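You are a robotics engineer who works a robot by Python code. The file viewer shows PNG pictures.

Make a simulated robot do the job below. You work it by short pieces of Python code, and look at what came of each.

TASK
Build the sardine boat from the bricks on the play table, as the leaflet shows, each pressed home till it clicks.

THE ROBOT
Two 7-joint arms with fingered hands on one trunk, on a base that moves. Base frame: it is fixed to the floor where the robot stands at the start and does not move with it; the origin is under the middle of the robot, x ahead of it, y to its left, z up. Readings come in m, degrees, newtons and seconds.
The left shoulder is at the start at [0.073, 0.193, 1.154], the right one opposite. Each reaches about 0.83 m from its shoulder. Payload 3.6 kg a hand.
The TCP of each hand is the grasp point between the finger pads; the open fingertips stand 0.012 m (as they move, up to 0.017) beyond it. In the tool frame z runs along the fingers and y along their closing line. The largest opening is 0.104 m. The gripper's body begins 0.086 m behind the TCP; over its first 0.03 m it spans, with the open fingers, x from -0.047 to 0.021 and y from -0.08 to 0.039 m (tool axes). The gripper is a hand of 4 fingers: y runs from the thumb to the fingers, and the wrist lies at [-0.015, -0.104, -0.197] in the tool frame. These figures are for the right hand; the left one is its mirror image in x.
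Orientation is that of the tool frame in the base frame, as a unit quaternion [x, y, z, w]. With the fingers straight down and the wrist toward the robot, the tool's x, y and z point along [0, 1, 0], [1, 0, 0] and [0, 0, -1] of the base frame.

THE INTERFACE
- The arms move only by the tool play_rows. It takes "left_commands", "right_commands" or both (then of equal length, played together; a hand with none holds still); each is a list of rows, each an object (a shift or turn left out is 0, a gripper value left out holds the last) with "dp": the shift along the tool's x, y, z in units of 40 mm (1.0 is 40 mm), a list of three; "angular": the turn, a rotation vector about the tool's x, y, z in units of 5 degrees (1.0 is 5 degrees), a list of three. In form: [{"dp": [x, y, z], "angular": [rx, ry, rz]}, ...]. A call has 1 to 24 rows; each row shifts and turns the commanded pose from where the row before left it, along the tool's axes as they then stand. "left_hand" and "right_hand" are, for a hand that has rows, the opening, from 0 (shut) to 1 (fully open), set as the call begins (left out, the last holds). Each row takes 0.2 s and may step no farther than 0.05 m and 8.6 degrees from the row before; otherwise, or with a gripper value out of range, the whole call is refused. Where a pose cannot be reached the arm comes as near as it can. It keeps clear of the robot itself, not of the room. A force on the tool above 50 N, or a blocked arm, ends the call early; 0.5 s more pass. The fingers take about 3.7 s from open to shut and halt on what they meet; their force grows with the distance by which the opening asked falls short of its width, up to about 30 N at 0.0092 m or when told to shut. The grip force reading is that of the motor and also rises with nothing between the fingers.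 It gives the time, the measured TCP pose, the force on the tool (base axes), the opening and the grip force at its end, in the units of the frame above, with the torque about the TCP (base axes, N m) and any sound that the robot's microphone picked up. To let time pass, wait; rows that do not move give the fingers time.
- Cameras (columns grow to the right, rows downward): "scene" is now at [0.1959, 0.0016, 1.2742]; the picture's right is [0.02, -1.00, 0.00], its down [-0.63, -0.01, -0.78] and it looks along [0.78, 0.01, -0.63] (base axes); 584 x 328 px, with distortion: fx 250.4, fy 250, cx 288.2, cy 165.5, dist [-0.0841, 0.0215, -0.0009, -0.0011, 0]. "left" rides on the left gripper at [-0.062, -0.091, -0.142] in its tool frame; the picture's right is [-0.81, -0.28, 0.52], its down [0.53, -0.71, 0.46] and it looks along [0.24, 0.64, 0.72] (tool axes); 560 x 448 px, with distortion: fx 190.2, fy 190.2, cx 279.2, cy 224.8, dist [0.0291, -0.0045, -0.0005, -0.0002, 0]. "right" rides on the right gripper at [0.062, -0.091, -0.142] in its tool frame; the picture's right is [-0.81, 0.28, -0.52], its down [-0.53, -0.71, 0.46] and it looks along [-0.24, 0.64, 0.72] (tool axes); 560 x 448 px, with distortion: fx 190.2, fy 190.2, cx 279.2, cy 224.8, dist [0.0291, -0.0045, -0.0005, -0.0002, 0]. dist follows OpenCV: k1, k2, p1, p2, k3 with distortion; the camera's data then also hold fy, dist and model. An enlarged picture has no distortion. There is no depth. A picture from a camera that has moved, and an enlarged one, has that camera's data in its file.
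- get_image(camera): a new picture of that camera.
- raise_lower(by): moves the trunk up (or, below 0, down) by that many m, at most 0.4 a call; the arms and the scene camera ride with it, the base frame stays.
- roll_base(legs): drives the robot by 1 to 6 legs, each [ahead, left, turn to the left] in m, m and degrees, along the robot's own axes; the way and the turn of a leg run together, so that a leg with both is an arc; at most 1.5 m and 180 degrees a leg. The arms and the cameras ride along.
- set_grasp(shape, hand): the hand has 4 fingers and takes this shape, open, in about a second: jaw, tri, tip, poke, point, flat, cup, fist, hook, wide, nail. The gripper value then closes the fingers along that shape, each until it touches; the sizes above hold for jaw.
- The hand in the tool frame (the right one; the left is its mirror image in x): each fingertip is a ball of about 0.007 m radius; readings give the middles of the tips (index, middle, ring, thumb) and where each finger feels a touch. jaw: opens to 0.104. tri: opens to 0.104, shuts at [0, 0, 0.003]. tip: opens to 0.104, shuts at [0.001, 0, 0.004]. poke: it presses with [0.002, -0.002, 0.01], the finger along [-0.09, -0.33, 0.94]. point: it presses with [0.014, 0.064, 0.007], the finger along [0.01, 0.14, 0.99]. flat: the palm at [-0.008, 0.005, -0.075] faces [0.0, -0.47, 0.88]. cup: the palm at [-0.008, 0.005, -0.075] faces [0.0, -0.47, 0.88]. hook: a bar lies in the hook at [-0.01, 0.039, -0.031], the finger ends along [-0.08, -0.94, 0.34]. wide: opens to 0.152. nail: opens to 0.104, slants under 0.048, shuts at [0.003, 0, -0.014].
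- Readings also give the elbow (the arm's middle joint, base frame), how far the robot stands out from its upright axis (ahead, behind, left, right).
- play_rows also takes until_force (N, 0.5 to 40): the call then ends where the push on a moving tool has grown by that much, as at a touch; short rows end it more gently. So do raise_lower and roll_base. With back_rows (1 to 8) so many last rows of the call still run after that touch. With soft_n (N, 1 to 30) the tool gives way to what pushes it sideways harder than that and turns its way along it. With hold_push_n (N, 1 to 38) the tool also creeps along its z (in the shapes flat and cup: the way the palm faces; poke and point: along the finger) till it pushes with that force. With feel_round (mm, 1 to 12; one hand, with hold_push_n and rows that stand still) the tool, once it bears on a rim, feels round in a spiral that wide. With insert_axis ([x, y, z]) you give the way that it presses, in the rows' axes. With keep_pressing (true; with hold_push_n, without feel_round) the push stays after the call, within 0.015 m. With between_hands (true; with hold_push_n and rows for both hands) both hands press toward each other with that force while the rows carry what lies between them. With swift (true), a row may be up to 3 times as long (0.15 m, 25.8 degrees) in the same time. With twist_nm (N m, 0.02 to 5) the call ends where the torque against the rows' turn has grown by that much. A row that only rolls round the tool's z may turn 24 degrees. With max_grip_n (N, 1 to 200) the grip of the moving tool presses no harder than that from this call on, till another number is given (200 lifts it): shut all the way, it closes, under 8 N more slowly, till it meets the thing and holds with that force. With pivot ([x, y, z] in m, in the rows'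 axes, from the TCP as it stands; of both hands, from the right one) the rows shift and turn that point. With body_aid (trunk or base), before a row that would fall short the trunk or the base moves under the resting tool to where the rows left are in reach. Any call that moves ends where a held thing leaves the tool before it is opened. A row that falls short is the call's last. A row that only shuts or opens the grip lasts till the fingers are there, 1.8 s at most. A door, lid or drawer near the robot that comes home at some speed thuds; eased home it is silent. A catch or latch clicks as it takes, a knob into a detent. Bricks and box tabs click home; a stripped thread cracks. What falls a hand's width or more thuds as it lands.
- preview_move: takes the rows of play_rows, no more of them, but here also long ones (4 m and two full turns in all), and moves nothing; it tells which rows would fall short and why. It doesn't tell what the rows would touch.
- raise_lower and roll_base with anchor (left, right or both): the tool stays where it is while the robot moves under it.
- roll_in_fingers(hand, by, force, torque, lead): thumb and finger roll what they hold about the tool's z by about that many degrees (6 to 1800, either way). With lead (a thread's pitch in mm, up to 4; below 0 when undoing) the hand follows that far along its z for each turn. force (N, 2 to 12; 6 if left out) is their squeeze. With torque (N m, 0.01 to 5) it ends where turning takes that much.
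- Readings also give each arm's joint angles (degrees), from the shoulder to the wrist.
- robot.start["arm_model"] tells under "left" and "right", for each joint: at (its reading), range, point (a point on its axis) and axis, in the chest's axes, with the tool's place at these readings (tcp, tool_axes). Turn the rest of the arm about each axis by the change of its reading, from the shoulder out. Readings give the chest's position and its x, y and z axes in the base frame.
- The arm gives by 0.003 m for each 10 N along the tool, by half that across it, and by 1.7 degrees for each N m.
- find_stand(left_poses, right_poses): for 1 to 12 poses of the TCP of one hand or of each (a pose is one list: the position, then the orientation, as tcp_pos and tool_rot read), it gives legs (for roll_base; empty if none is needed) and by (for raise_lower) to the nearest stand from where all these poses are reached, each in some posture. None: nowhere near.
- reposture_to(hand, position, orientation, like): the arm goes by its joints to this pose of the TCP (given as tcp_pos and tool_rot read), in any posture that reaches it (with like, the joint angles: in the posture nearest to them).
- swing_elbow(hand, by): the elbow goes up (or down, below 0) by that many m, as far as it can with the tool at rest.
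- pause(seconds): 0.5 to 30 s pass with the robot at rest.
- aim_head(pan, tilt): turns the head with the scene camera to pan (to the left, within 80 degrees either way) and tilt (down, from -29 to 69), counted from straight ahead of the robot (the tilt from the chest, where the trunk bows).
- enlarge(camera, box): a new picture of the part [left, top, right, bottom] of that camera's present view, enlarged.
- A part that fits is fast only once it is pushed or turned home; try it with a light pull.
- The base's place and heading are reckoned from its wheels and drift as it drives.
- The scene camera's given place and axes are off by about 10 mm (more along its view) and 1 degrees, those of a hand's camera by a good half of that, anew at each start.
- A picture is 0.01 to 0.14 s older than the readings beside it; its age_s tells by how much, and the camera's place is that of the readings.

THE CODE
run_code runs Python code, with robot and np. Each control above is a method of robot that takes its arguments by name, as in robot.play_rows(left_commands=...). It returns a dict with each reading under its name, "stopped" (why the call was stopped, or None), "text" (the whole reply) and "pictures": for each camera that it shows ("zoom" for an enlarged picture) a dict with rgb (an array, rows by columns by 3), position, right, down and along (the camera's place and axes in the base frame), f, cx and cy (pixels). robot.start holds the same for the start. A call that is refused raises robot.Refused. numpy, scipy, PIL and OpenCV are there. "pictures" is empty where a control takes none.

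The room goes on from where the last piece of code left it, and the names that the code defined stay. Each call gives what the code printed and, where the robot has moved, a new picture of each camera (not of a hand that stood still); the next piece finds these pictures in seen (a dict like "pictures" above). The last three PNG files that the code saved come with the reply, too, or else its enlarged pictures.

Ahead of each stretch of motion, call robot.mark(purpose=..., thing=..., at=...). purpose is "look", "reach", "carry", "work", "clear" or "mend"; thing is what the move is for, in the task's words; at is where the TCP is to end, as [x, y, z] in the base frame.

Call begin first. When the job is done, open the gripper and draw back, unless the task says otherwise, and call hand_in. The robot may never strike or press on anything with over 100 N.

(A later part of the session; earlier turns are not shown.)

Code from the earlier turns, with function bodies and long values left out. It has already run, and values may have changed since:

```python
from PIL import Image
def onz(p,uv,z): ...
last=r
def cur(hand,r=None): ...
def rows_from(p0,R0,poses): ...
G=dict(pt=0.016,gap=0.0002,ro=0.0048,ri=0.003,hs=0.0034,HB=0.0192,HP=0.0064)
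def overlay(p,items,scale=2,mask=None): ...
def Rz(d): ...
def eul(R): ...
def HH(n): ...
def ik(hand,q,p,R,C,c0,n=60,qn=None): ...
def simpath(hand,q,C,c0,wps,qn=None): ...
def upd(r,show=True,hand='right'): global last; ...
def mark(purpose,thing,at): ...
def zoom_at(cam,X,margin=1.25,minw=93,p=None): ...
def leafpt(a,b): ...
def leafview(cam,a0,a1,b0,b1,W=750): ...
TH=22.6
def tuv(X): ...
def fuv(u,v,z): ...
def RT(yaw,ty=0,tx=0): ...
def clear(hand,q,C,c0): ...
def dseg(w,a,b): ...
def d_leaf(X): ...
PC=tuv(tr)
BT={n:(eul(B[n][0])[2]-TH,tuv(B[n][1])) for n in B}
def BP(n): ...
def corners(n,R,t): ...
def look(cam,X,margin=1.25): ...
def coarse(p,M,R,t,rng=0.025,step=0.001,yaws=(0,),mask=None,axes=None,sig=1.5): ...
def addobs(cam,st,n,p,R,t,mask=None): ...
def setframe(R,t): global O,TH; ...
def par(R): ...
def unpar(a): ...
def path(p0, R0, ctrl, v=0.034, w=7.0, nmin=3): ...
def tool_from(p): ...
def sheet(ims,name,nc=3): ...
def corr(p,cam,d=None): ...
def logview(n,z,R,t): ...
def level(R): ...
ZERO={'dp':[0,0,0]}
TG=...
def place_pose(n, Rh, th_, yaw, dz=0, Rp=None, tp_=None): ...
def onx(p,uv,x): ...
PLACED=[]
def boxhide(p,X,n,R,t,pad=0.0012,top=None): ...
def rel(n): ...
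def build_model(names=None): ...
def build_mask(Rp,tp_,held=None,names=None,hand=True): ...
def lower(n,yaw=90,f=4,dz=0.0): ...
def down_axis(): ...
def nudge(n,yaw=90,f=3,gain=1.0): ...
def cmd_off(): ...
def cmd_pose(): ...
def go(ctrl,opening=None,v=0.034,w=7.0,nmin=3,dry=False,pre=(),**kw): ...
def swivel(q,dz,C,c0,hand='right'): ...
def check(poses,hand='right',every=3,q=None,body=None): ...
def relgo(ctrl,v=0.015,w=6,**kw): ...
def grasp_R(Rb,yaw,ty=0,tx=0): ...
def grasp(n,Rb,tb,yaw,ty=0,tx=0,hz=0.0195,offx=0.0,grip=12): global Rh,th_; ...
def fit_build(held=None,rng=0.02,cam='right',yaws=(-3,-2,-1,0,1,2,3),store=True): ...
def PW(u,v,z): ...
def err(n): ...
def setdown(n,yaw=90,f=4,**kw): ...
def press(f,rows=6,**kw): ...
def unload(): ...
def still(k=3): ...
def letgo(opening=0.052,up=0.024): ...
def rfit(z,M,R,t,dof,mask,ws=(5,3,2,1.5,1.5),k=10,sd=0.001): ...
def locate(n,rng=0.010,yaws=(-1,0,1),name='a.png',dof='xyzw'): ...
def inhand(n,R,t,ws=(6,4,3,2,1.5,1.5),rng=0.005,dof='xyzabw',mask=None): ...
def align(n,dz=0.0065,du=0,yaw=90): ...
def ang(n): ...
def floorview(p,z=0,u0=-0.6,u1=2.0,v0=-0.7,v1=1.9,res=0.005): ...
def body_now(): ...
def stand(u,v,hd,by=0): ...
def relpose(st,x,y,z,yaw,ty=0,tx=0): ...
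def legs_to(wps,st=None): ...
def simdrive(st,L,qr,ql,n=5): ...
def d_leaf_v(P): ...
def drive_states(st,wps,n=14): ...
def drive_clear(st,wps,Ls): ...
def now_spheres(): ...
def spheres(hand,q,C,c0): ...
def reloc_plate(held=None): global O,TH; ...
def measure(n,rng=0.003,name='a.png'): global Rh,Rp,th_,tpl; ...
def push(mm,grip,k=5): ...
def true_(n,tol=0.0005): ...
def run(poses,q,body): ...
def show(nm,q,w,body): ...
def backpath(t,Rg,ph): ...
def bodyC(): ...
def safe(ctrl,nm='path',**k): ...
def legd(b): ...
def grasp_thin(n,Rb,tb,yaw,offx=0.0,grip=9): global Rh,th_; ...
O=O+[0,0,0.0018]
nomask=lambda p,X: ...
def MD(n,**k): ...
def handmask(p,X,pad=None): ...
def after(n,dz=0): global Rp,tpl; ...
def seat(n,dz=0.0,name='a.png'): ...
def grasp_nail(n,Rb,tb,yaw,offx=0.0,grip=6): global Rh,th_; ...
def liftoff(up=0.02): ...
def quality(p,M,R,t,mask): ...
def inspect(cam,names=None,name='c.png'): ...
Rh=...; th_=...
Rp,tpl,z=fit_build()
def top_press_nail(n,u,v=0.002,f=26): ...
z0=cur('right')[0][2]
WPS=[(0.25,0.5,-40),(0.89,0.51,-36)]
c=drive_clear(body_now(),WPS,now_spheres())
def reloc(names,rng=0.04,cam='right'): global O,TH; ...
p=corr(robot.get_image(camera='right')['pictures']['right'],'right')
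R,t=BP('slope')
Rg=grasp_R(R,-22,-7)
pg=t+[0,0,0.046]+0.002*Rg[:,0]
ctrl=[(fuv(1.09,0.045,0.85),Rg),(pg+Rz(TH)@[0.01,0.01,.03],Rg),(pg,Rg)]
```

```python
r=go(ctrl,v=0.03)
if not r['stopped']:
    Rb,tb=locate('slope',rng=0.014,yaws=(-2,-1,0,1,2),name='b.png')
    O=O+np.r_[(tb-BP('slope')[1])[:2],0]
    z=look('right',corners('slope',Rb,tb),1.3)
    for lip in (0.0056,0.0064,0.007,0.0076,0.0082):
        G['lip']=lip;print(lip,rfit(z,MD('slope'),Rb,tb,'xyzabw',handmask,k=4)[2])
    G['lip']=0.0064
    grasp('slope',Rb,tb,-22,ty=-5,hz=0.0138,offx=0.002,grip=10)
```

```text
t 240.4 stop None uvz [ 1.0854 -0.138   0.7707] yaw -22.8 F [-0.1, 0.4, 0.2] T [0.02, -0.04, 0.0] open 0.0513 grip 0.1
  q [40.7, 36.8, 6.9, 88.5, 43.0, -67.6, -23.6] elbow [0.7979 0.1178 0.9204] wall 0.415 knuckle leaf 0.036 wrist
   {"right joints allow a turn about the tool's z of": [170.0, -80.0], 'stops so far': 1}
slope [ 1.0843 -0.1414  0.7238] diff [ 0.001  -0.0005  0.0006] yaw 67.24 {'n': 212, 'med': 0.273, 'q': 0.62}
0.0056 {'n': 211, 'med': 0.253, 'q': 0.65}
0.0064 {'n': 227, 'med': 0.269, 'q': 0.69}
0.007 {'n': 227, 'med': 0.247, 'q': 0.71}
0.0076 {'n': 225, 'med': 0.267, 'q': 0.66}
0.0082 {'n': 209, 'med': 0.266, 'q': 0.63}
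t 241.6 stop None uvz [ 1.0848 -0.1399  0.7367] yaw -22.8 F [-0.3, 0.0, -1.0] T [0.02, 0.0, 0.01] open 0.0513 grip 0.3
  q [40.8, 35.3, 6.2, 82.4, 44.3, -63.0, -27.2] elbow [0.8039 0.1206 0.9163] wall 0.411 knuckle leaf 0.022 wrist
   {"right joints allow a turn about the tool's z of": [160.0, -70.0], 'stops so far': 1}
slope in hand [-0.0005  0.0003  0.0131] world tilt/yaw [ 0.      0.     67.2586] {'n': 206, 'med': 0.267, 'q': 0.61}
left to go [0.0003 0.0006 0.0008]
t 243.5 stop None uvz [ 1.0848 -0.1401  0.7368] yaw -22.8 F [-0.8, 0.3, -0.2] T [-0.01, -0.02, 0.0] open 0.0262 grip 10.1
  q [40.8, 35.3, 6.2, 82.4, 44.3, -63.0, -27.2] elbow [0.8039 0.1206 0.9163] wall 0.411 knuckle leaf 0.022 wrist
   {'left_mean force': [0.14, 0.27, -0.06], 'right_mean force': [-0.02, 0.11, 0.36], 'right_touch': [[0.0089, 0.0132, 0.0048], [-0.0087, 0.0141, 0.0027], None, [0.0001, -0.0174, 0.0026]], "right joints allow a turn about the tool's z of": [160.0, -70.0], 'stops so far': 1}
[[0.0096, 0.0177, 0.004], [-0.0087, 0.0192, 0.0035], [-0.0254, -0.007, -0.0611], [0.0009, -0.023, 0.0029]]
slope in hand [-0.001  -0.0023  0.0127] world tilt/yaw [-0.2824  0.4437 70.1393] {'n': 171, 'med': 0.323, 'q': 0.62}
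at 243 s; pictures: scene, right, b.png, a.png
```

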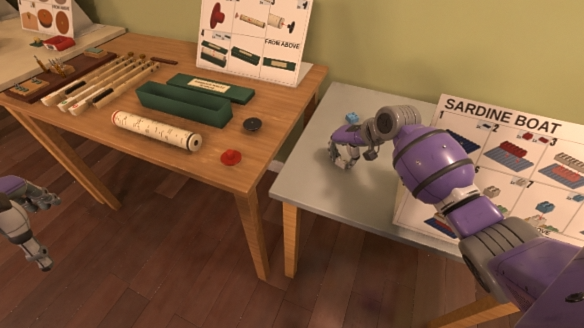

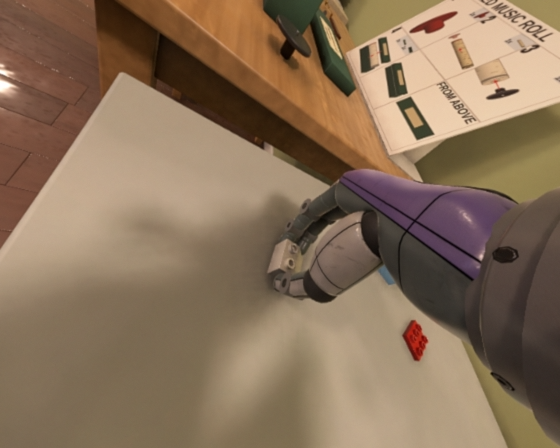

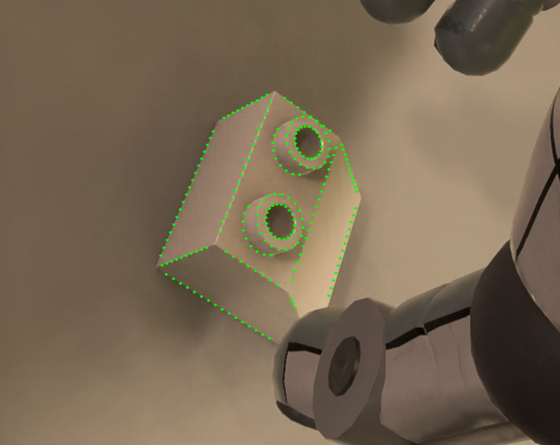

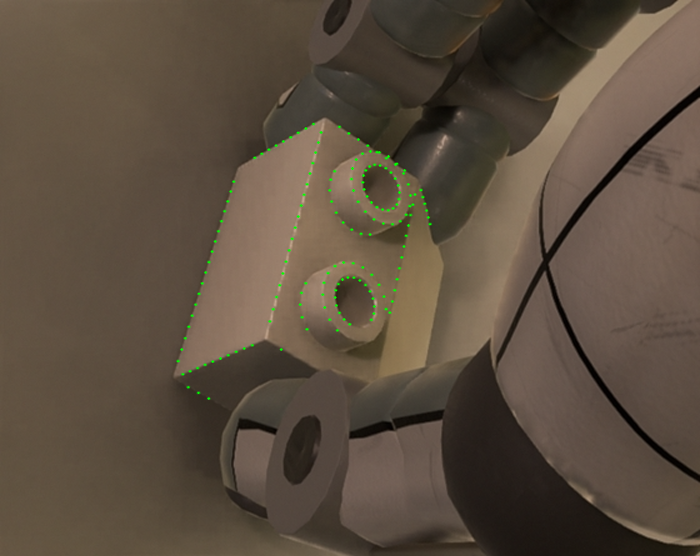

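```python
import inspect as _insp
HELD=[(th_,0.025)]
tp,tR=cur('right');print(tuv(tp),body_now())
pt,Rt_=relpose(body_now(),0.405,-0.21,0.87,2);print(tuv(pt))
ctrl=[(tp+[0,0,0.05],tR),(fuv(1.09,0.045,0.85),Rt_),(pt,Rt_)]
print(safe(ctrl));go(ctrl,dry=True)
```

```text
[ 1.0848 -0.1401  0.7368] (np.float64(0.9064896858434428), np.float64(0.515169703834498), np.float64(-36.896995807301366))
[1.1043 0.1041 0.8727]
  path     wall 0.414 leaf 0.025 err -0.0000 minq2 25 pitch-left 12 elbow-left 1 [  31.   25.   -2.  143.   21. -103.   21.] [0.799 0.188 0.876]
True
2 [ 1.086 -0.104  0.792] [ 37.  36.   9.  99.  42. -73. -15.] err 0.0000 elbow [0.784 0.128 0.915] wall 0.446 knuckle leaf 0.061 wrist
5 [ 1.089 -0.018  0.828] [ 30.  32.  10. 120.  34. -84.   3.] err 0.0000 elbow [0.771 0.159 0.897] wall 0.528 knuckle leaf 0.121 tips
8 [1.097 0.07  0.86 ] [ 29.  27.   3. 138.  25. -97.  16.] err 0.0000 elbow [0.783 0.183 0.881] wall 0.614 knuckle leaf 0.180 elbow
10 [1.104 0.104 0.873] [  31.   25.   -2.  143.   21. -103.   21.] err 0.0000 elbow [0.798 0.188 0.876] wall 0.648 knuckle leaf 0.181 elbow
11 every row is in reach
at 243 s; pictures: scene
```

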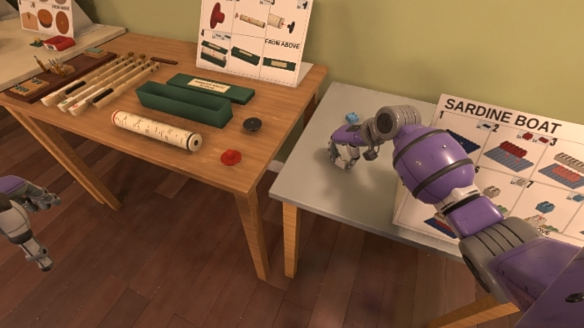

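```python
pt,Rt_=relpose(body_now(),0.415,-0.21,0.87,2)
ctrl=[(tp+[0,0,0.06],tR),(fuv(1.09,0.03,0.85),Rt_),(pt,Rt_)]
mark('carry','slope brick',pt)
pc,Rcm=cmd_pose()
r=go(ctrl,pre=[(pc+[0,0,0.006],Rcm),(pc+[0,0,0.018],Rcm)])
print(r['stopped'],r['right_opening'],r['right_grip_force'],r['right_touch'])
tp,tR=cur('right')
Rh,th_,z=inhand('slope',tR@Rh,tp+tR@th_)
Image.fromarray(overlay(z,[(MD('slope'),tR@Rh,tp+tR@th_)],1.25,handmask)).save('a.png')
for WPB in ([(0.24,0.5,-54),(0.18,-0.10,-5)],[(0.24,0.48,-50),(0.18,-0.10,-5)]):
    print(drive_clear(body_now(),WPB,now_spheres()),legs_to(WPB),min(legd(b) for b in drive_states(body_now(),WPB)))
```

```text
t 246.3 stop None uvz [1.1108 0.1006 0.8728] yaw -34.8 F [-0.1, 0.3, 0.9] T [-0.02, 0.0, -0.01] open 0.0272 grip 10.3
  q [32.5, 24.7, -2.6, 141.4, 20.4, -103.2, 19.8] elbow [0.8066 0.186  0.8726] wall 0.643 knuckle leaf 0.179 elbow
   {'right_touch': [[0.0093, 0.0127, 0.0036], [-0.0095, 0.0138, 0.0034], None, [0.0012, -0.0178, 0.003]], "right joints allow a turn about the tool's z of": [80.0, -240.0], 'stops so far': 1}
None 0.0272 10.3 [[0.0093, 0.0127, 0.0036], [-0.0095, 0.0138, 0.0034], None, [0.0012, -0.0178, 0.003]]
slope in hand [-0.0007 -0.0021  0.013 ] world tilt/yaw [-0.0685 -4.4189 56.7401] {'n': 171, 'med': 0.272, 'q': 0.63}
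[0.0661 0.1098 0.0842] [[-0.4584659205624302, -0.48740383518336344, -17.103004192698634], [0.25080640454996694, -0.5689391063384331, 49.0]] 0.32764920265430253
[0.0603 0.1098 0.1017] [[-0.4606836842777951, -0.48493547611659116, -13.103004192698634], [0.2202099207911941, -0.5563609876245915, 45.0]] 0.3276492026543019
at 246 s; pictures: scene, right, a.png
```

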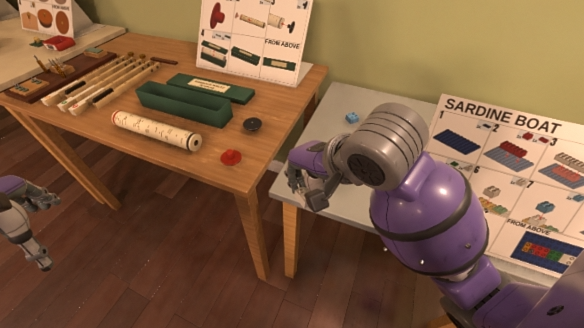

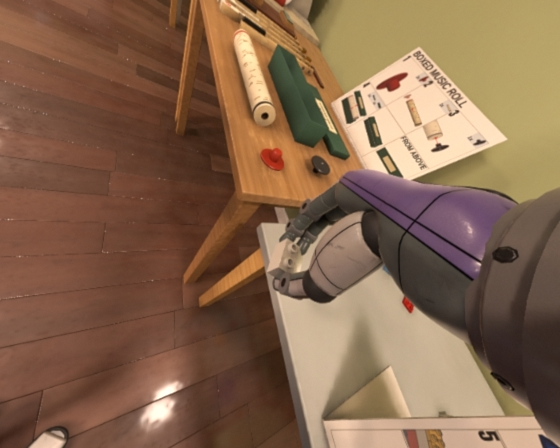

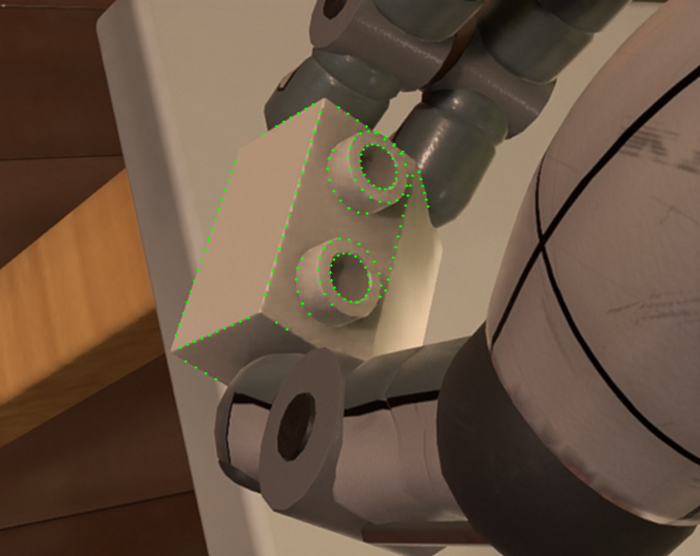

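```python
WPB=[(0.24,0.5,-54),(0.18,-0.10,-5)]
pe,Rt=place_pose('slope',Rh,th_,90,0)
mark('carry','slope brick',pe)
r=upd(robot.roll_base(legs=legs_to(WPB)));print(r['text'][:300])
r=upd(robot.aim_head(pan=-22,tilt=52))
print(body_now())
import os;print([f for f in os.listdir('.') if f.endswith('.png')])
```

```text
t 255.9 stop None uvz [ 0.5841 -0.3173  0.8714] yaw -1.8 F [0.0, 0.6, 0.0] T [0.04, 0.04, 0.05] open 0.0253 grip 9.8
  q [32.5, 24.7, -2.5, 141.2, 20.6, -103.2, 19.7] elbow [ 0.2822 -0.4083  0.876 ] wall 0.129 elbow leaf 0.074 cam
   {'right_touch': [[0.0088, 0.0138, 0.0041], [-0.0093, 0.0133, 0.0041], None, [0.0004, -0.0182, 0.0033]], 'stops so far': 1}
time_s: 255.9
left_tcp_pos: [0.5938, 0.3315, 0.9113]
left_tool_rot: [0.582, 0.813, 0.0, 0.0]
left_wrist_force: [-0.5, 0.0, 0.3]
left_wrist_torque: [0.01, -0.01, 0.0]
left_opening: 0.1038
left_grip_force: 0.0
left_shape: jaw
left_fingertips: [[-0.0061, 0.058, 0.0028], [0.0111, 0.0592, 0.0039], [0.028
t 257.0 stop None uvz [ 0.5838 -0.3168  0.8715] yaw -1.8 F [-0.2, -0.4, 0.6] T [0.0, -0.01, -0.03] open 0.0253 grip 10.3
  q [32.5, 24.7, -2.5, 141.2, 20.6, -103.2, 19.7] elbow [ 0.2822 -0.4083  0.876 ] wall 0.129 elbow leaf 0.074 cam
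   {'right_touch': [[0.0094, 0.013, 0.0039], [-0.0091, 0.0141, 0.0038], None, [-0.0001, -0.0179, 0.0023]], 'stops so far': 1}
(np.float64(0.18805690251269883), np.float64(-0.0773632537599638), np.float64(-3.7969958073013643))
['a.png', 'c.png', 'b.png']
at 257 s; pictures: scene, right, left
```

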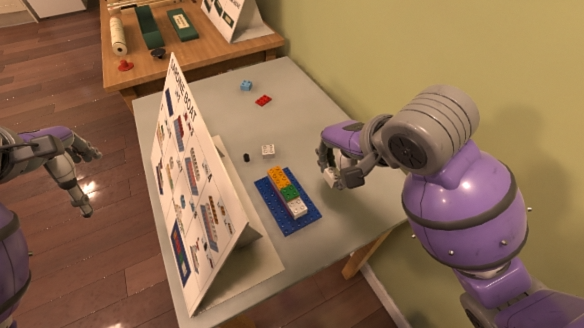

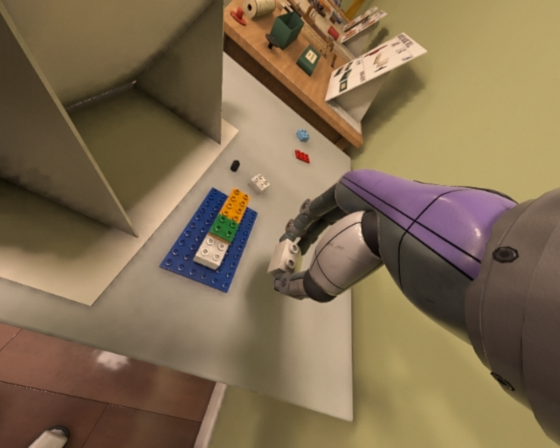

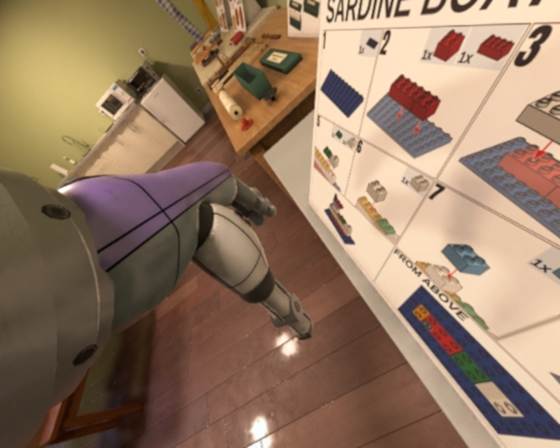

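```python
tp,tR=cur('right');reloc_plate(('slope',tR@Rh,tp+tR@th_))
z1=robot.enlarge(camera='left',box=[380,270,560,448])['pictures']['zoom'];Image.fromarray(z1['rgb']).resize((900,int(900*z1['rgb'].shape[0]/z1['rgb'].shape[1]))).save('a.png')
z2=robot.enlarge(camera='left',box=[305,115,440,250])['pictures']['zoom'];Image.fromarray(z2['rgb']).resize((900,int(900*z2['rgb'].shape[0]/z2['rgb'].shape[1]))).save('b.png')
pe,Rt=place_pose('slope',Rh,th_,90,0.012);Rp,tpl=BP('plate');pe=pe+Rp@[-0.005,0,0]
print(tuv(pe),par(Rt),eul(Rp.T@Rt@Rh))
ctrl=[(pe+[0,0,0.05],Rt),(pe,Rt)];print(safe(ctrl));go(ctrl,dry=True)
```

```text
plate moved [ 0.0075  0.0179 -0.0006] [-0.0057  0.0263  1.0081] {'n': 3599, 'med': 0.253} q 0.72 (next best 0.57)
TH 23.605136978526517 O [-0.0473 -0.0036 -0.0027] (np.float64(0.1837344234915195), np.float64(-0.08714447890539398), np.float64(-4.805136978526516))
[ 0.59   -0.2706  0.7931] [114.2903   0.0951  -4.5975  -0.0038] [  0.   0. 180.]
  path     wall 0.068 leaf 0.047 err -0.0000 minq2 25 pitch-left 12 elbow-left 3 [ 46.  34. -19. 109.  72. -91. -63.] [ 0.327 -0.464  0.91 ]
True
2 [ 0.578 -0.324  0.867] [ 33.  28.  -2. 139.  31. -98.  10.] err 0.0000 elbow [ 0.271 -0.437  0.88 ] wall 0.103 elbow leaf 0.101 cam
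5 [ 0.581 -0.31   0.859] [ 34.  32.  -2. 134.  45. -92.  -6.] err 0.0000 elbow [ 0.275 -0.456  0.892] wall 0.084 elbow leaf 0.119 tips
8 [ 0.584 -0.297  0.849] [ 37.  34.  -6. 128.  57. -90. -23.] err 0.0000 elbow [ 0.288 -0.468  0.902] wall 0.072 elbow leaf 0.094 tips
11 [ 0.587 -0.284  0.835] [ 42.  35. -11. 120.  67. -90. -41.] err 0.0000 elbow [ 0.308 -0.472  0.91 ] wall 0.068 elbow leaf 0.072 tips
14 [ 0.59  -0.272  0.806] [ 47.  34. -18. 110.  72. -92. -60.] err 0.0000 elbow [ 0.328 -0.466  0.912] wall 0.074 elbow leaf 0.051 tips
15 [ 0.59  -0.271  0.793] [ 46.  34. -19. 109.  72. -91. -63.] err 0.0000 elbow [ 0.327 -0.464  0.91 ] wall 0.076 elbow leaf 0.047 tips
16 every row is in reach
at 257 s; pictures: scene, a.png, b.png
```

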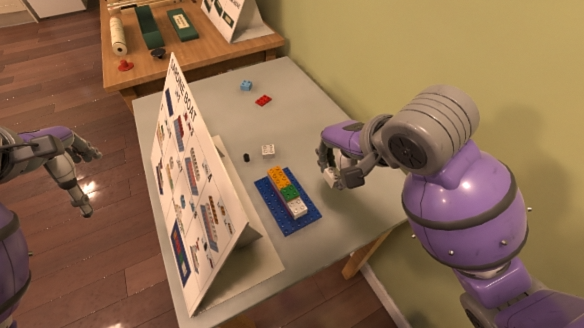

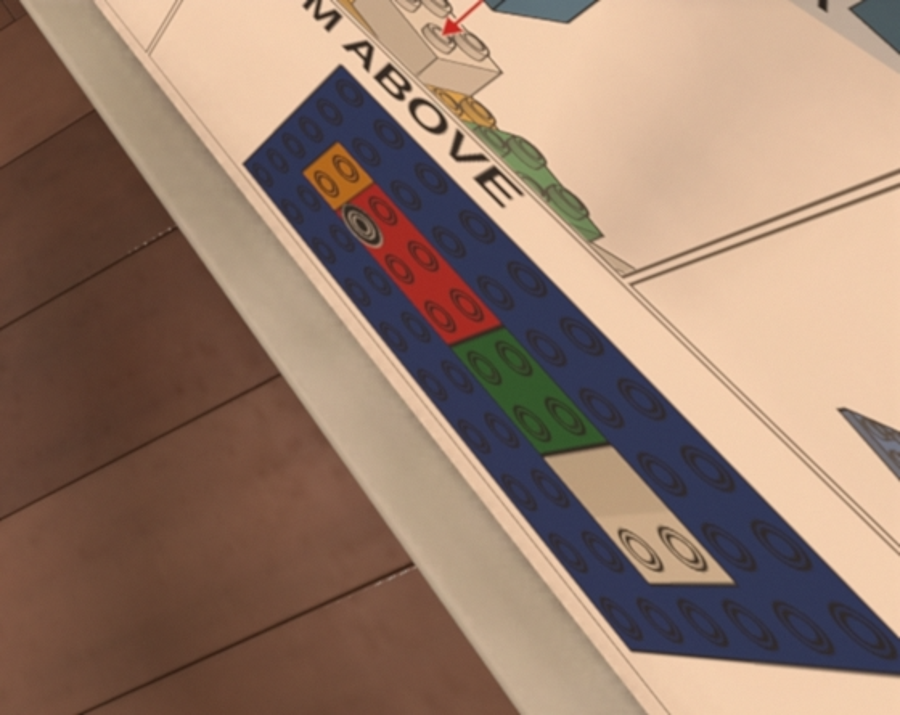

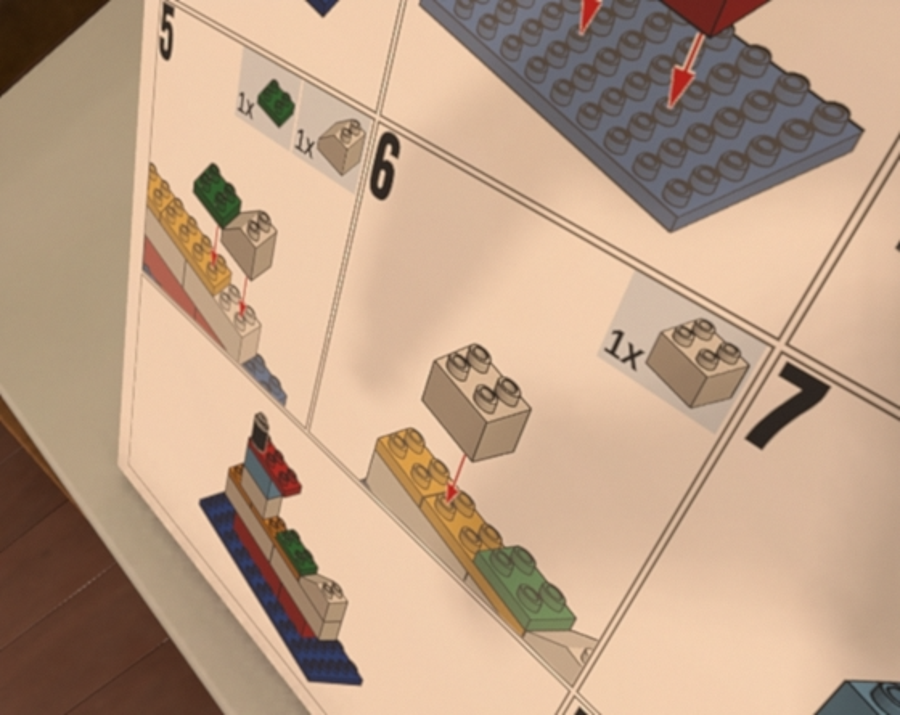

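```python
mark('carry','slope brick',place_pose('slope',Rh,th_,90,0)[0])
r=go(ctrl);measure('slope')
```

```text
t 260.6 stop None uvz [ 0.5917 -0.2702  0.7943] yaw 91.8 F [0.7, 0.0, -1.2] T [-0.01, -0.02, 0.03] open 0.0253 grip 10.0
  q [46.6, 34.1, -18.9, 108.1, 72.3, -90.9, -63.6] elbow [ 0.3299 -0.4631  0.9138] wall 0.075 elbow leaf 0.048 tips
   {'right_touch': [[0.0091, 0.013, 0.0034], [-0.0092, 0.014, 0.0046], None, [-0.0003, -0.018, 0.0037]], "right joints allow a turn about the tool's z of": [130.0, -160.0], 'stops so far': 1}
plate moved [ 0.0003  0.0005 -0.    ] [-0.1298  0.1821  0.1023] {'n': 2400, 'med': 0.251} q 0.76 (next best 0.56)
slope in hand [-0.0008 -0.0024  0.0128] world tilt/yaw [   0.1681   -1.3914 -177.0655] {'n': 175, 'med': 0.26, 'q': 0.67}
>> brick minus its place (mm) [-3.8564 -0.587  13.1377] deg [ 0.0402 -1.2079  0.6266]
at 261 s; pictures: scene, right, a.png
```

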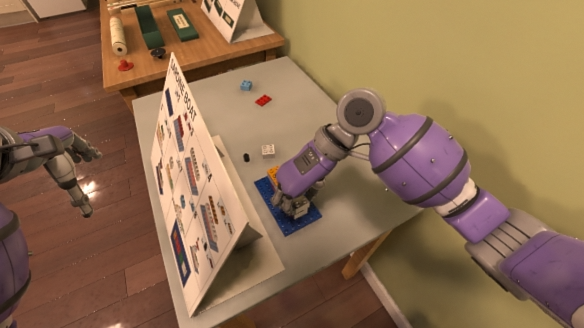

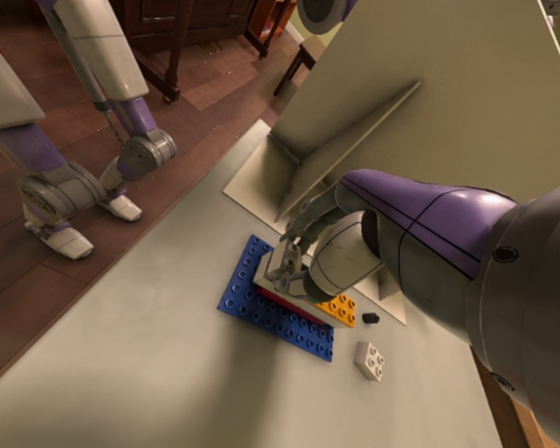

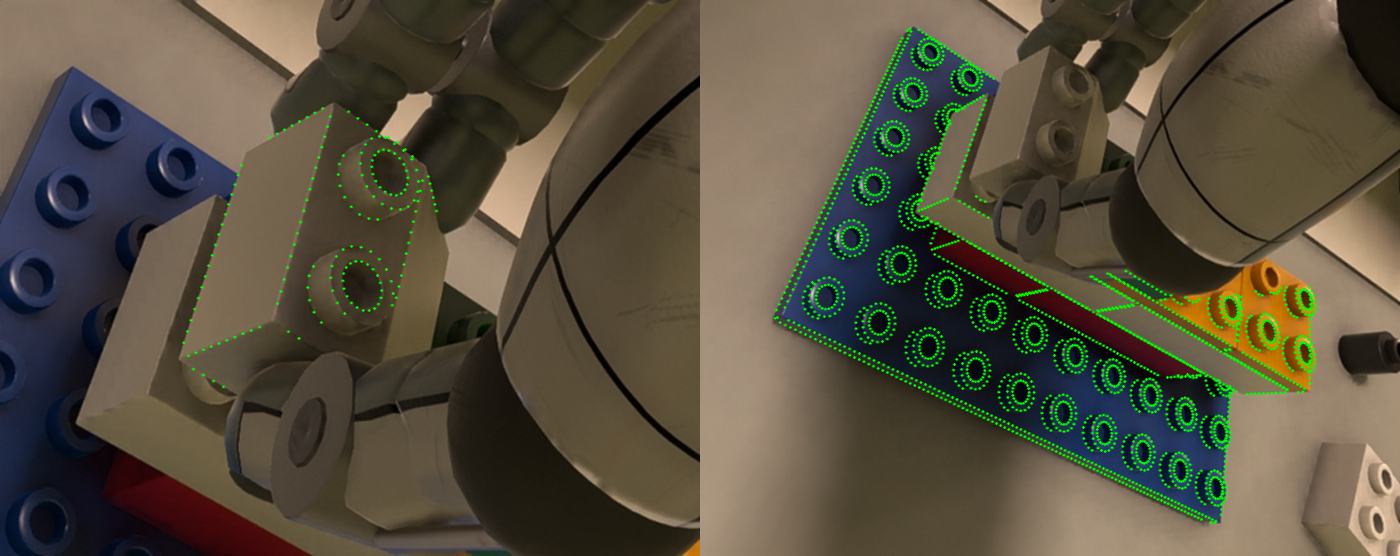

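```python
align('slope',dz=0.006,du=-0.0012)
```

```text
t 261.3 stop None uvz [ 0.5927 -0.2703  0.7863] yaw 91.2 F [0.2, -1.2, -0.4] T [-0.01, -0.01, -0.01] open 0.0271 grip 9.6
  q [45.3, 34.0, -18.6, 107.9, 71.5, -88.9, -65.0] elbow [ 0.3226 -0.4633  0.9094] wall 0.076 elbow leaf 0.046 tips
   {'right_touch': [[0.0094, 0.0136, 0.0037], [-0.0091, 0.0142, 0.0025], None, [0.0003, -0.0181, 0.0019]], "right joints allow a turn about the tool's z of": [110.0, -160.0], 'stops so far': 1}
plate moved [-0.0016 -0.001  -0.0008] [-0.0522  0.1964 -0.0964] {'n': 2278, 'med': 0.251} q 0.77 (next best 0.55)
slope in hand [-0.0013 -0.0027  0.0126] world tilt/yaw [   0.0643    0.8571 -176.6487] {'n': 180, 'med': 0.272, 'q': 0.65}
>> brick minus its place (mm) [-0.4488 -0.0789  6.2327] deg [0.016  1.0545 1.1363]
at 261 s; pictures: scene, right, a.png
```

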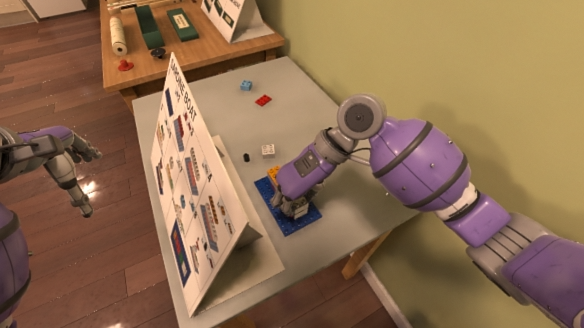

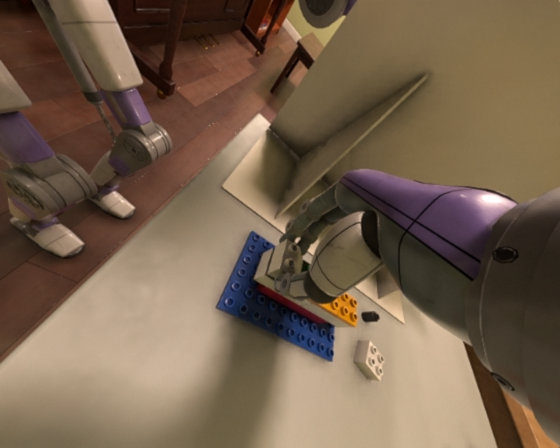

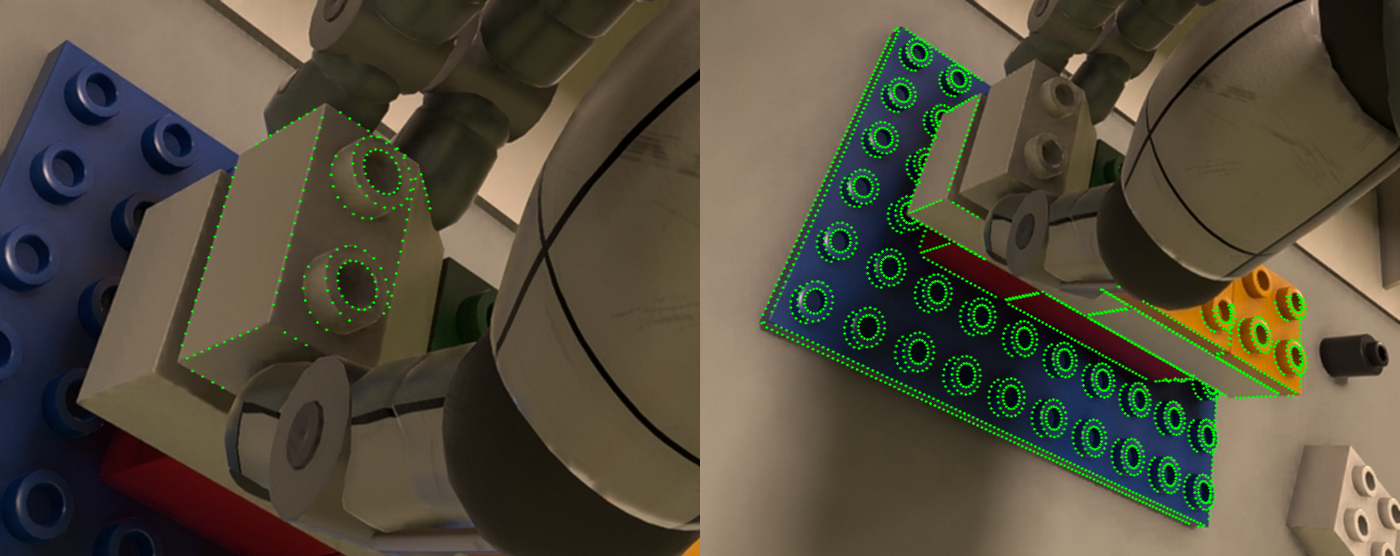

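```python
measure('slope');measure('slope')
```

```text
plate moved [ 0.      0.     -0.0003] [-0.0479  0.2104 -0.0003] {'n': 2297, 'med': 0.25} q 0.76 (next best 0.56)
slope in hand [-0.0013 -0.0028  0.0125] world tilt/yaw [   0.2248    0.9311 -176.7106] {'n': 182, 'med': 0.302, 'q': 0.68}
>> brick minus its place (mm) [-0.4676 -0.1334  6.212 ] deg [0.1808 1.1424 1.0747]
plate moved [-0.     -0.     -0.0002] [-0.0675  0.2143 -0.008 ] {'n': 2307, 'med': 0.252} q 0.76 (next best 0.55)
slope in hand [-0.0013 -0.0027  0.0126] world tilt/yaw [   0.2236    0.9165 -176.7255] {'n': 180, 'med': 0.284, 'q': 0.68}
>> brick minus its place (mm) [-0.4141 -0.0923  6.1882] deg [0.1601 1.132  1.0674]
at 261 s; pictures: a.png
```

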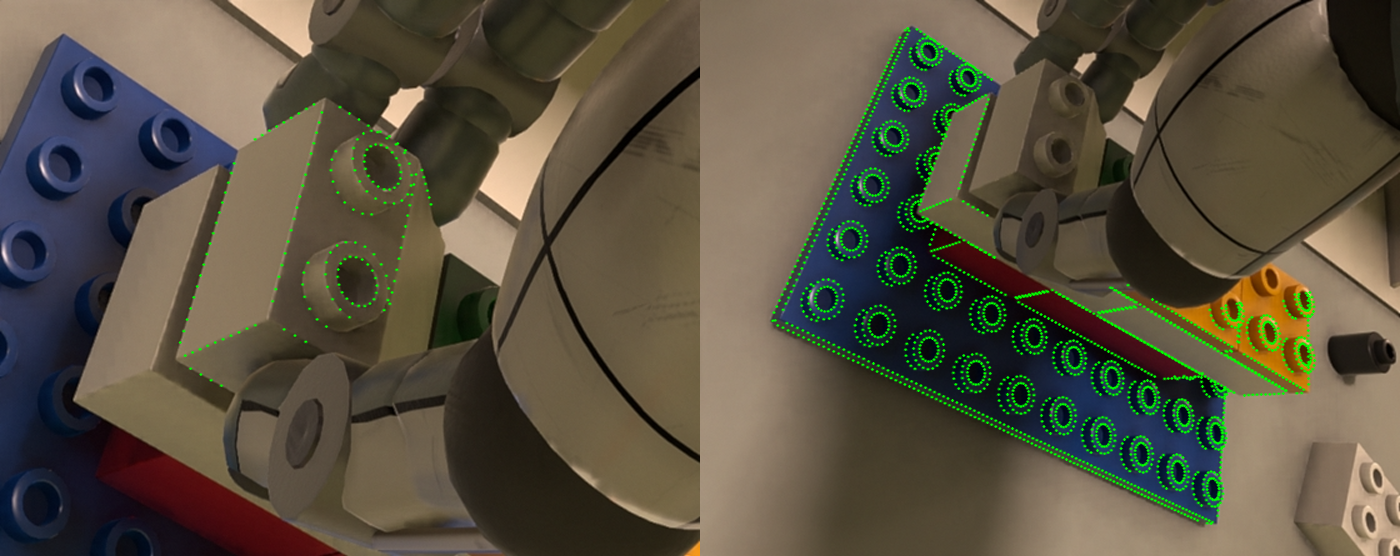

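```python
r=setdown('slope',f=4);measure('slope');print(true_('slope'),err('slope'))
```

```text
t 262.3 stop None uvz [ 0.5929 -0.2689  0.7837] yaw 90.0 F [-0.2, -0.7, 4.4] T [-0.01, -0.01, 0.01] open 0.027 grip 9.9
  q [45.6, 33.6, -19.0, 107.1, 71.0, -89.0, -63.7] elbow [ 0.323  -0.4607  0.908 ] wall 0.080 elbow leaf 0.043 tips
   {'left_mean force': [-0.06, 0.11, 0.23], 'right_mean force': [-0.11, 0.1, 2.04], 'right_touch': [[0.0081, 0.0122, 0.0045], [-0.0087, 0.0137, 0.0026], None, [-0.0001, -0.0177, 0.0022]], "right joints allow a turn about the tool's z of": [120.0, -160.0], 'stops so far': 1}
plate moved [-0.0003  0.0014  0.0005] [-0.0502  0.1204 -0.0497] {'n': 2238, 'med': 0.252} q 0.76 (next best 0.56)
slope in hand [-0.0016 -0.0026  0.0121] world tilt/yaw [   0.168     0.5177 -177.7078] {'n': 185, 'med': 0.321, 'q': 0.66}
>> brick minus its place (mm) [ 0.1231 -0.0298  3.4739] deg [0.1181 0.6382 0.1355]
True [0.0002 0.0002 0.0035]
at 262 s; pictures: scene, right, a.png
```

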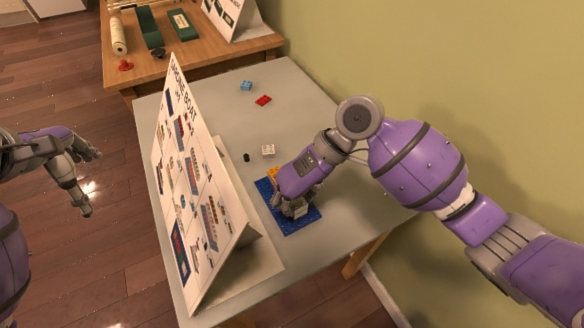

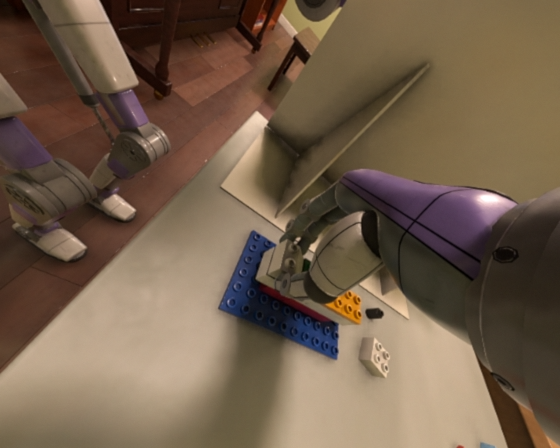

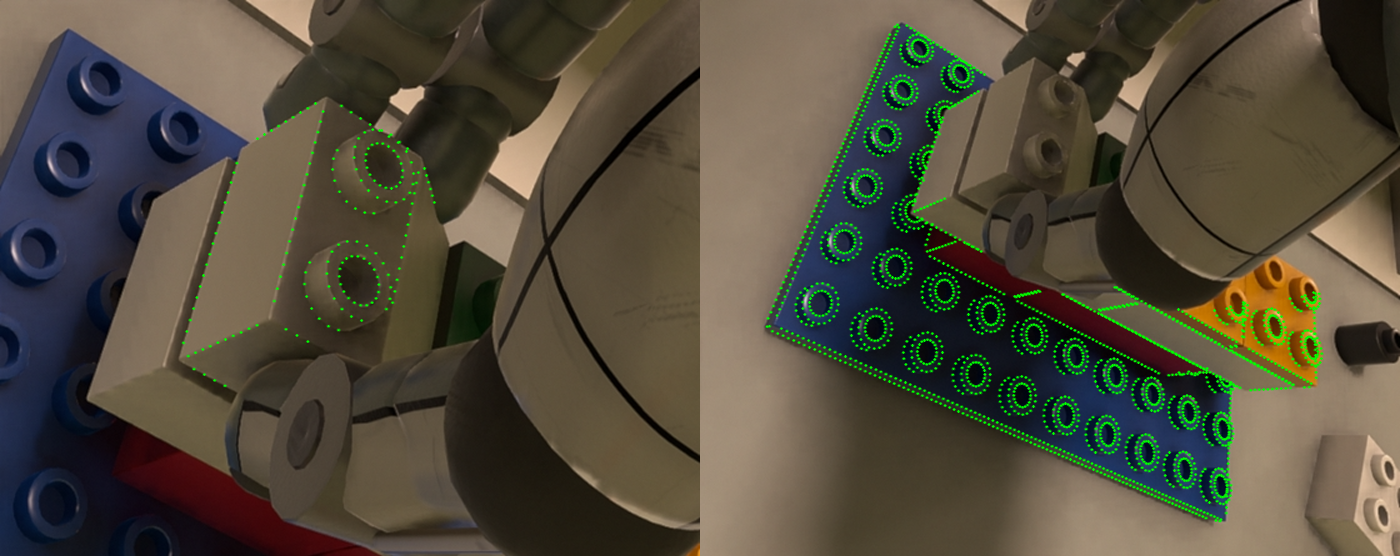

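```python
mark('work','slope brick',place_pose('slope',Rh,th_,90,0,Rp,tpl)[0])
r=press(26,7,max_grip_n=24);measure('slope')
```

```text
t 263.9 stop None uvz [ 0.5939 -0.2699  0.7783] yaw 89.9 F [-1.8, -2.0, 25.0] T [-0.03, -0.01, 0.0] open 0.0246 grip 23.5
  q [45.1, 33.6, -19.1, 106.4, 70.6, -87.8, -64.8] elbow [ 0.324  -0.4623  0.9074] wall 0.080 elbow leaf 0.044 tips
   {'left_mean force': [0.13, -0.13, 0.04], 'right_mean force': [-0.53, -1.55, 18.92], 'right_touch': [[0.01, 0.0125, 0.004], [-0.0084, 0.0141, 0.0034], None, [0.0003, -0.0183, 0.0016]], "right joints allow a turn about the tool's z of": [100.0, -160.0], 'heard': 'click', 'stops so far': 1}
[[0.0104, 0.0168, 0.0047], [-0.0103, 0.0182, 0.0031], [-0.0244, -0.0042, -0.0643], [-0.0003, -0.0235, 0.0025]]
plate moved [ 0.0002 -0.0011  0.0003] [-0.0718  0.1009 -0.0261] {'n': 2203, 'med': 0.251} q 0.77 (next best 0.56)
slope in hand [-0.002  -0.0009  0.0118] world tilt/yaw [  -0.9357    0.4758 -177.0273] {'n': 152, 'med': 0.26, 'q': 0.68}
>> brick minus its place (mm) [ 1.4654  1.6951 -1.4902] deg [-1.006   0.5778  0.8419]
at 264 s; pictures: scene, right, a.png
```

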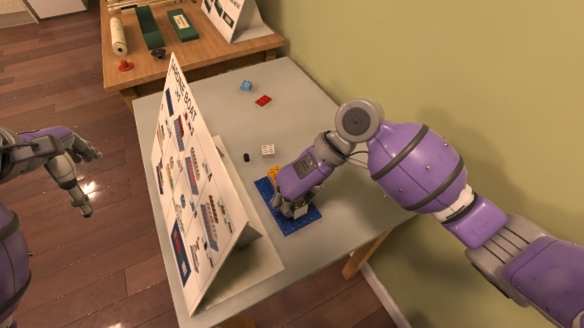

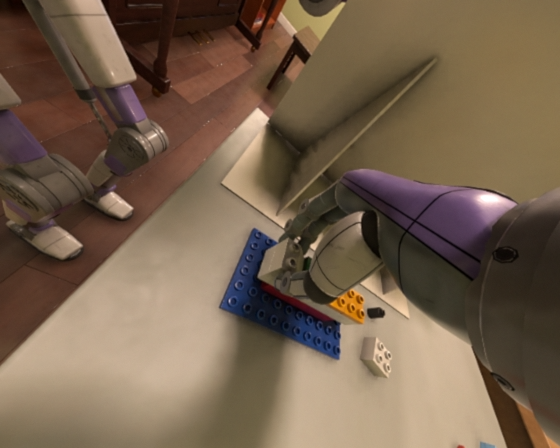

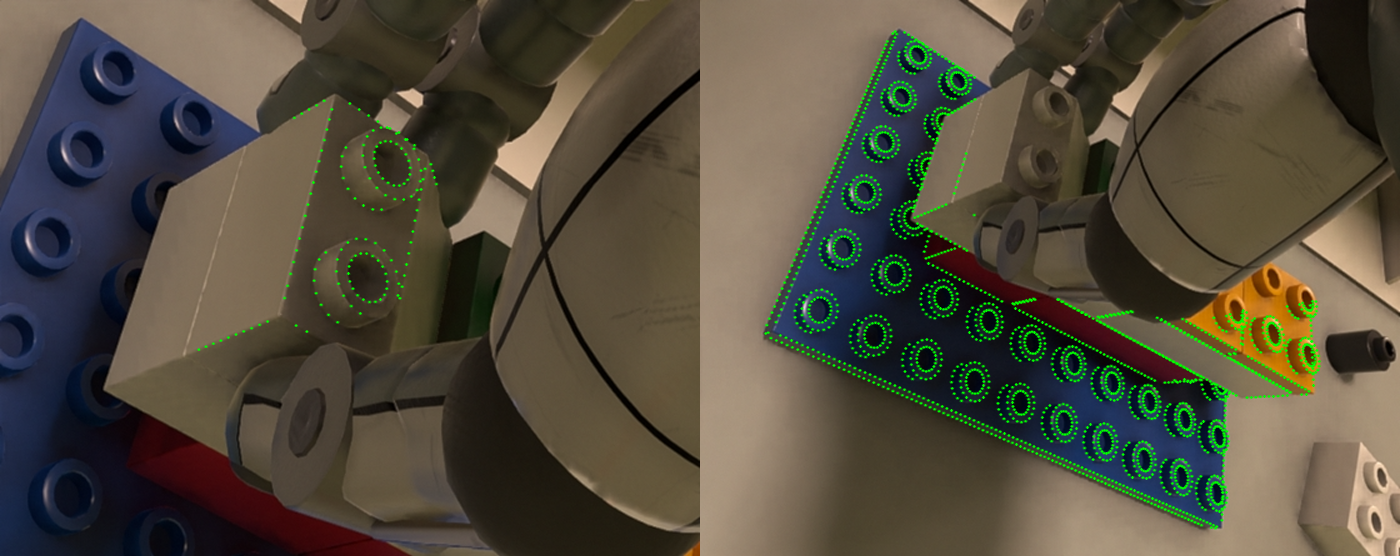

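```python
mark('clear','slope brick',cur('right')[0]+[0,0,0.03])
unload();r=letgo(0.052,0.03)
HELD=[];PLACED.append('slope');after('slope')
Rb,tb=BP('w22');Rg=grasp_R(Rb,70);ph=tb+[0,0,0.05];tp,tR=cur('right')
ctrl=[(tp+[0,0,0.02]+0.03*np.array(fuv(1,0,0)-fuv(0,0,0)),tR),(ph+[0,0,0.06],Rg),(ph,Rg)]
print(safe(ctrl));go(ctrl,dry=True)
```

```text
t 264.7 stop None uvz [ 0.5945 -0.2694  0.7797] yaw 89.9 F [0.0, -0.9, 1.8] T [0.01, -0.02, 0.04] open 0.0234 grip 23.6
  q [45.1, 33.7, -19.0, 107.0, 70.7, -87.9, -64.4] elbow [ 0.324  -0.4623  0.9074] wall 0.078 elbow leaf 0.044 tips
   {'right_touch': [[0.009, 0.0136, 0.003], [-0.0088, 0.0129, 0.0027], None, [0.0003, -0.0182, 0.0025]], "right joints allow a turn about the tool's z of": [110.0, -160.0], 'stops so far': 1}
t 267.3 stop None uvz [ 0.5937 -0.2716  0.8097] yaw 89.9 F [-0.6, -0.4, -0.4] T [-0.01, -0.04, 0.0] open 0.0524 grip 0.1
  q [47.2, 34.6, -18.2, 110.0, 72.7, -90.7, -60.7] elbow [ 0.3308 -0.4671  0.915 ] wall 0.073 elbow leaf 0.051 tips
   {"right joints allow a turn about the tool's z of": [150.0, -160.0], 'stops so far': 1}
plate moved [-0.0002 -0.0016  0.0014] [-0.128   0.1246 -0.0066] {'n': 2156, 'med': 0.251} q 0.75 (next best 0.54)
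>> slope on grid: height (mm) -0.23 slope up toward +u,+v (deg) [-0.54 -0.2 ] {'n': 198, 'med': 0.415} q 0.50
  path     wall 0.075 leaf 0.055 err -0.0000 minq2 15 pitch-left 22 elbow-left 36 [ 81.  15. -25.  44.  64. -79. -73.] [ 0.486 -0.381  0.989]
True
2 [ 0.661 -0.276  0.829] [ 60.  30. -21.  96.  71. -93. -60.] err 0.0000 elbow [ 0.387 -0.448  0.932] wall 0.092 elbow leaf 0.088 tips
5 [ 0.756 -0.285  0.826] [ 75.  22. -24.  68.  66. -89. -63.] err 0.0000 elbow [ 0.456 -0.412  0.969] wall 0.128 elbow leaf 0.100 tips
8 [ 0.795 -0.289  0.774] [ 81.  15. -25.  44.  64. -79. -73.] err 0.0000 elbow [ 0.486 -0.381  0.989] wall 0.146 fore leaf 0.071 tips
9 every row is in reach
at 267 s; pictures: scene, right, a.png
```

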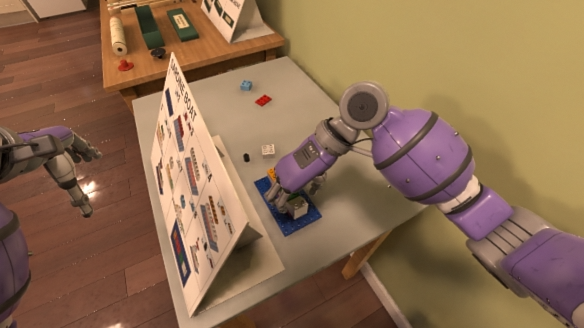

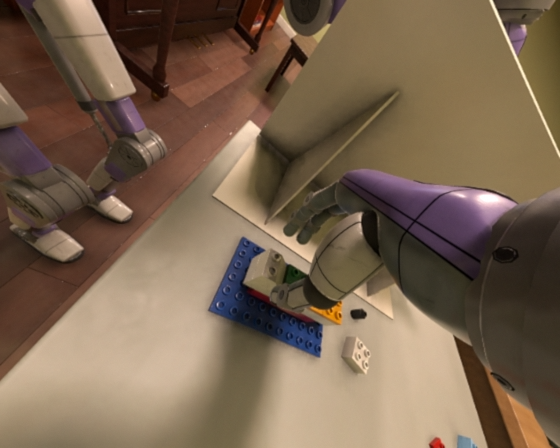

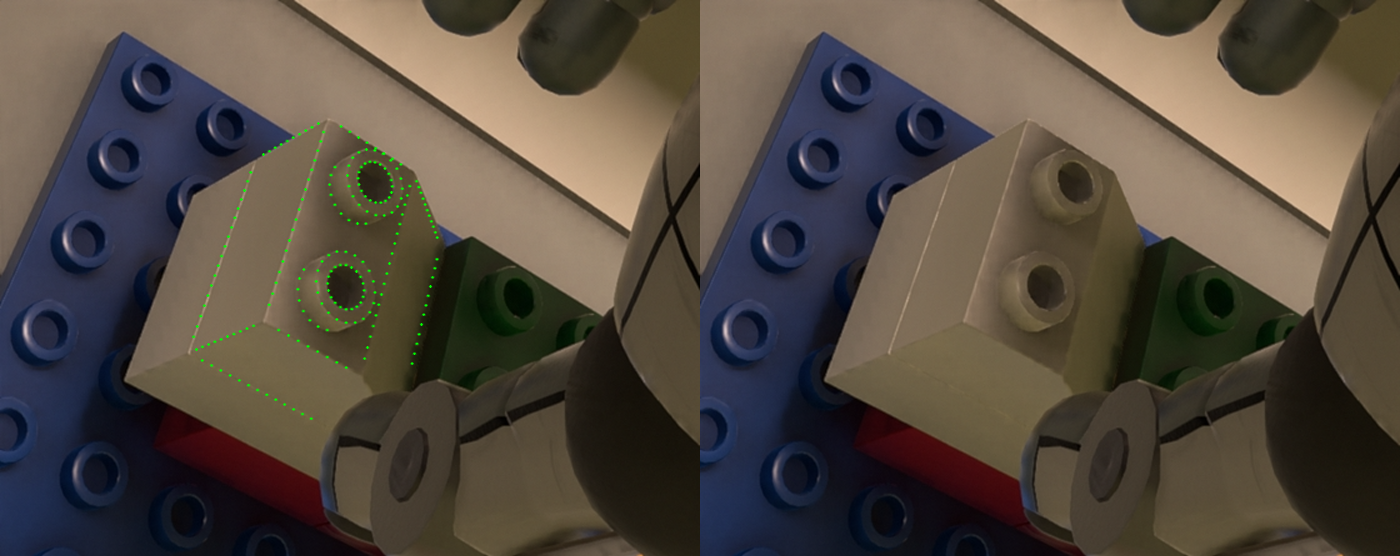

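```python
mark('reach','white 2x2 brick',tb+[0,0,0.0175])
r=go(ctrl,opening=0.046)
Rk,tk=locate('black',name='b.png',dof='xyz',yaws=(0,))
Rb,tb=locate('w22')
tp,tR=cur('right');print(tR.T@(tk-tb),last['right_fingertips'])
```

```text
t 269.6 stop None uvz [ 0.795  -0.2874  0.7742] yaw 71.8 F [0.2, 0.5, 0.6] T [-0.02, 0.01, 0.04] open 0.0466 grip 0.1
  q [80.8, 15.8, -25.1, 45.2, 64.2, -79.3, -72.7] elbow [ 0.4855 -0.3836  0.9864] wall 0.145 fore leaf 0.071 tips
   {"right joints allow a turn about the tool's z of": [170.0, -10.0], 'stops so far': 1}
black [ 0.8004 -0.228   0.7221] diff [ 0.0018  0.0005 -0.0016] yaw -22.60 {'n': 94, 'med': 0.249, 'q': 0.66}
w22 [ 0.7926 -0.2892  0.7242] diff [-0.0024 -0.0002  0.0005] yaw 70.83 {'n': 275, 'med': 0.249, 'q': 0.79}
[0.0128 0.0604 0.0021] [[0.0094, 0.0298, 0.0042], [-0.0085, 0.0304, 0.0025], [-0.0246, -0.0072, -0.0544], [0.0, -0.0303, 0.0026]]
at 270 s; pictures: scene, right, b.png, a.png
```

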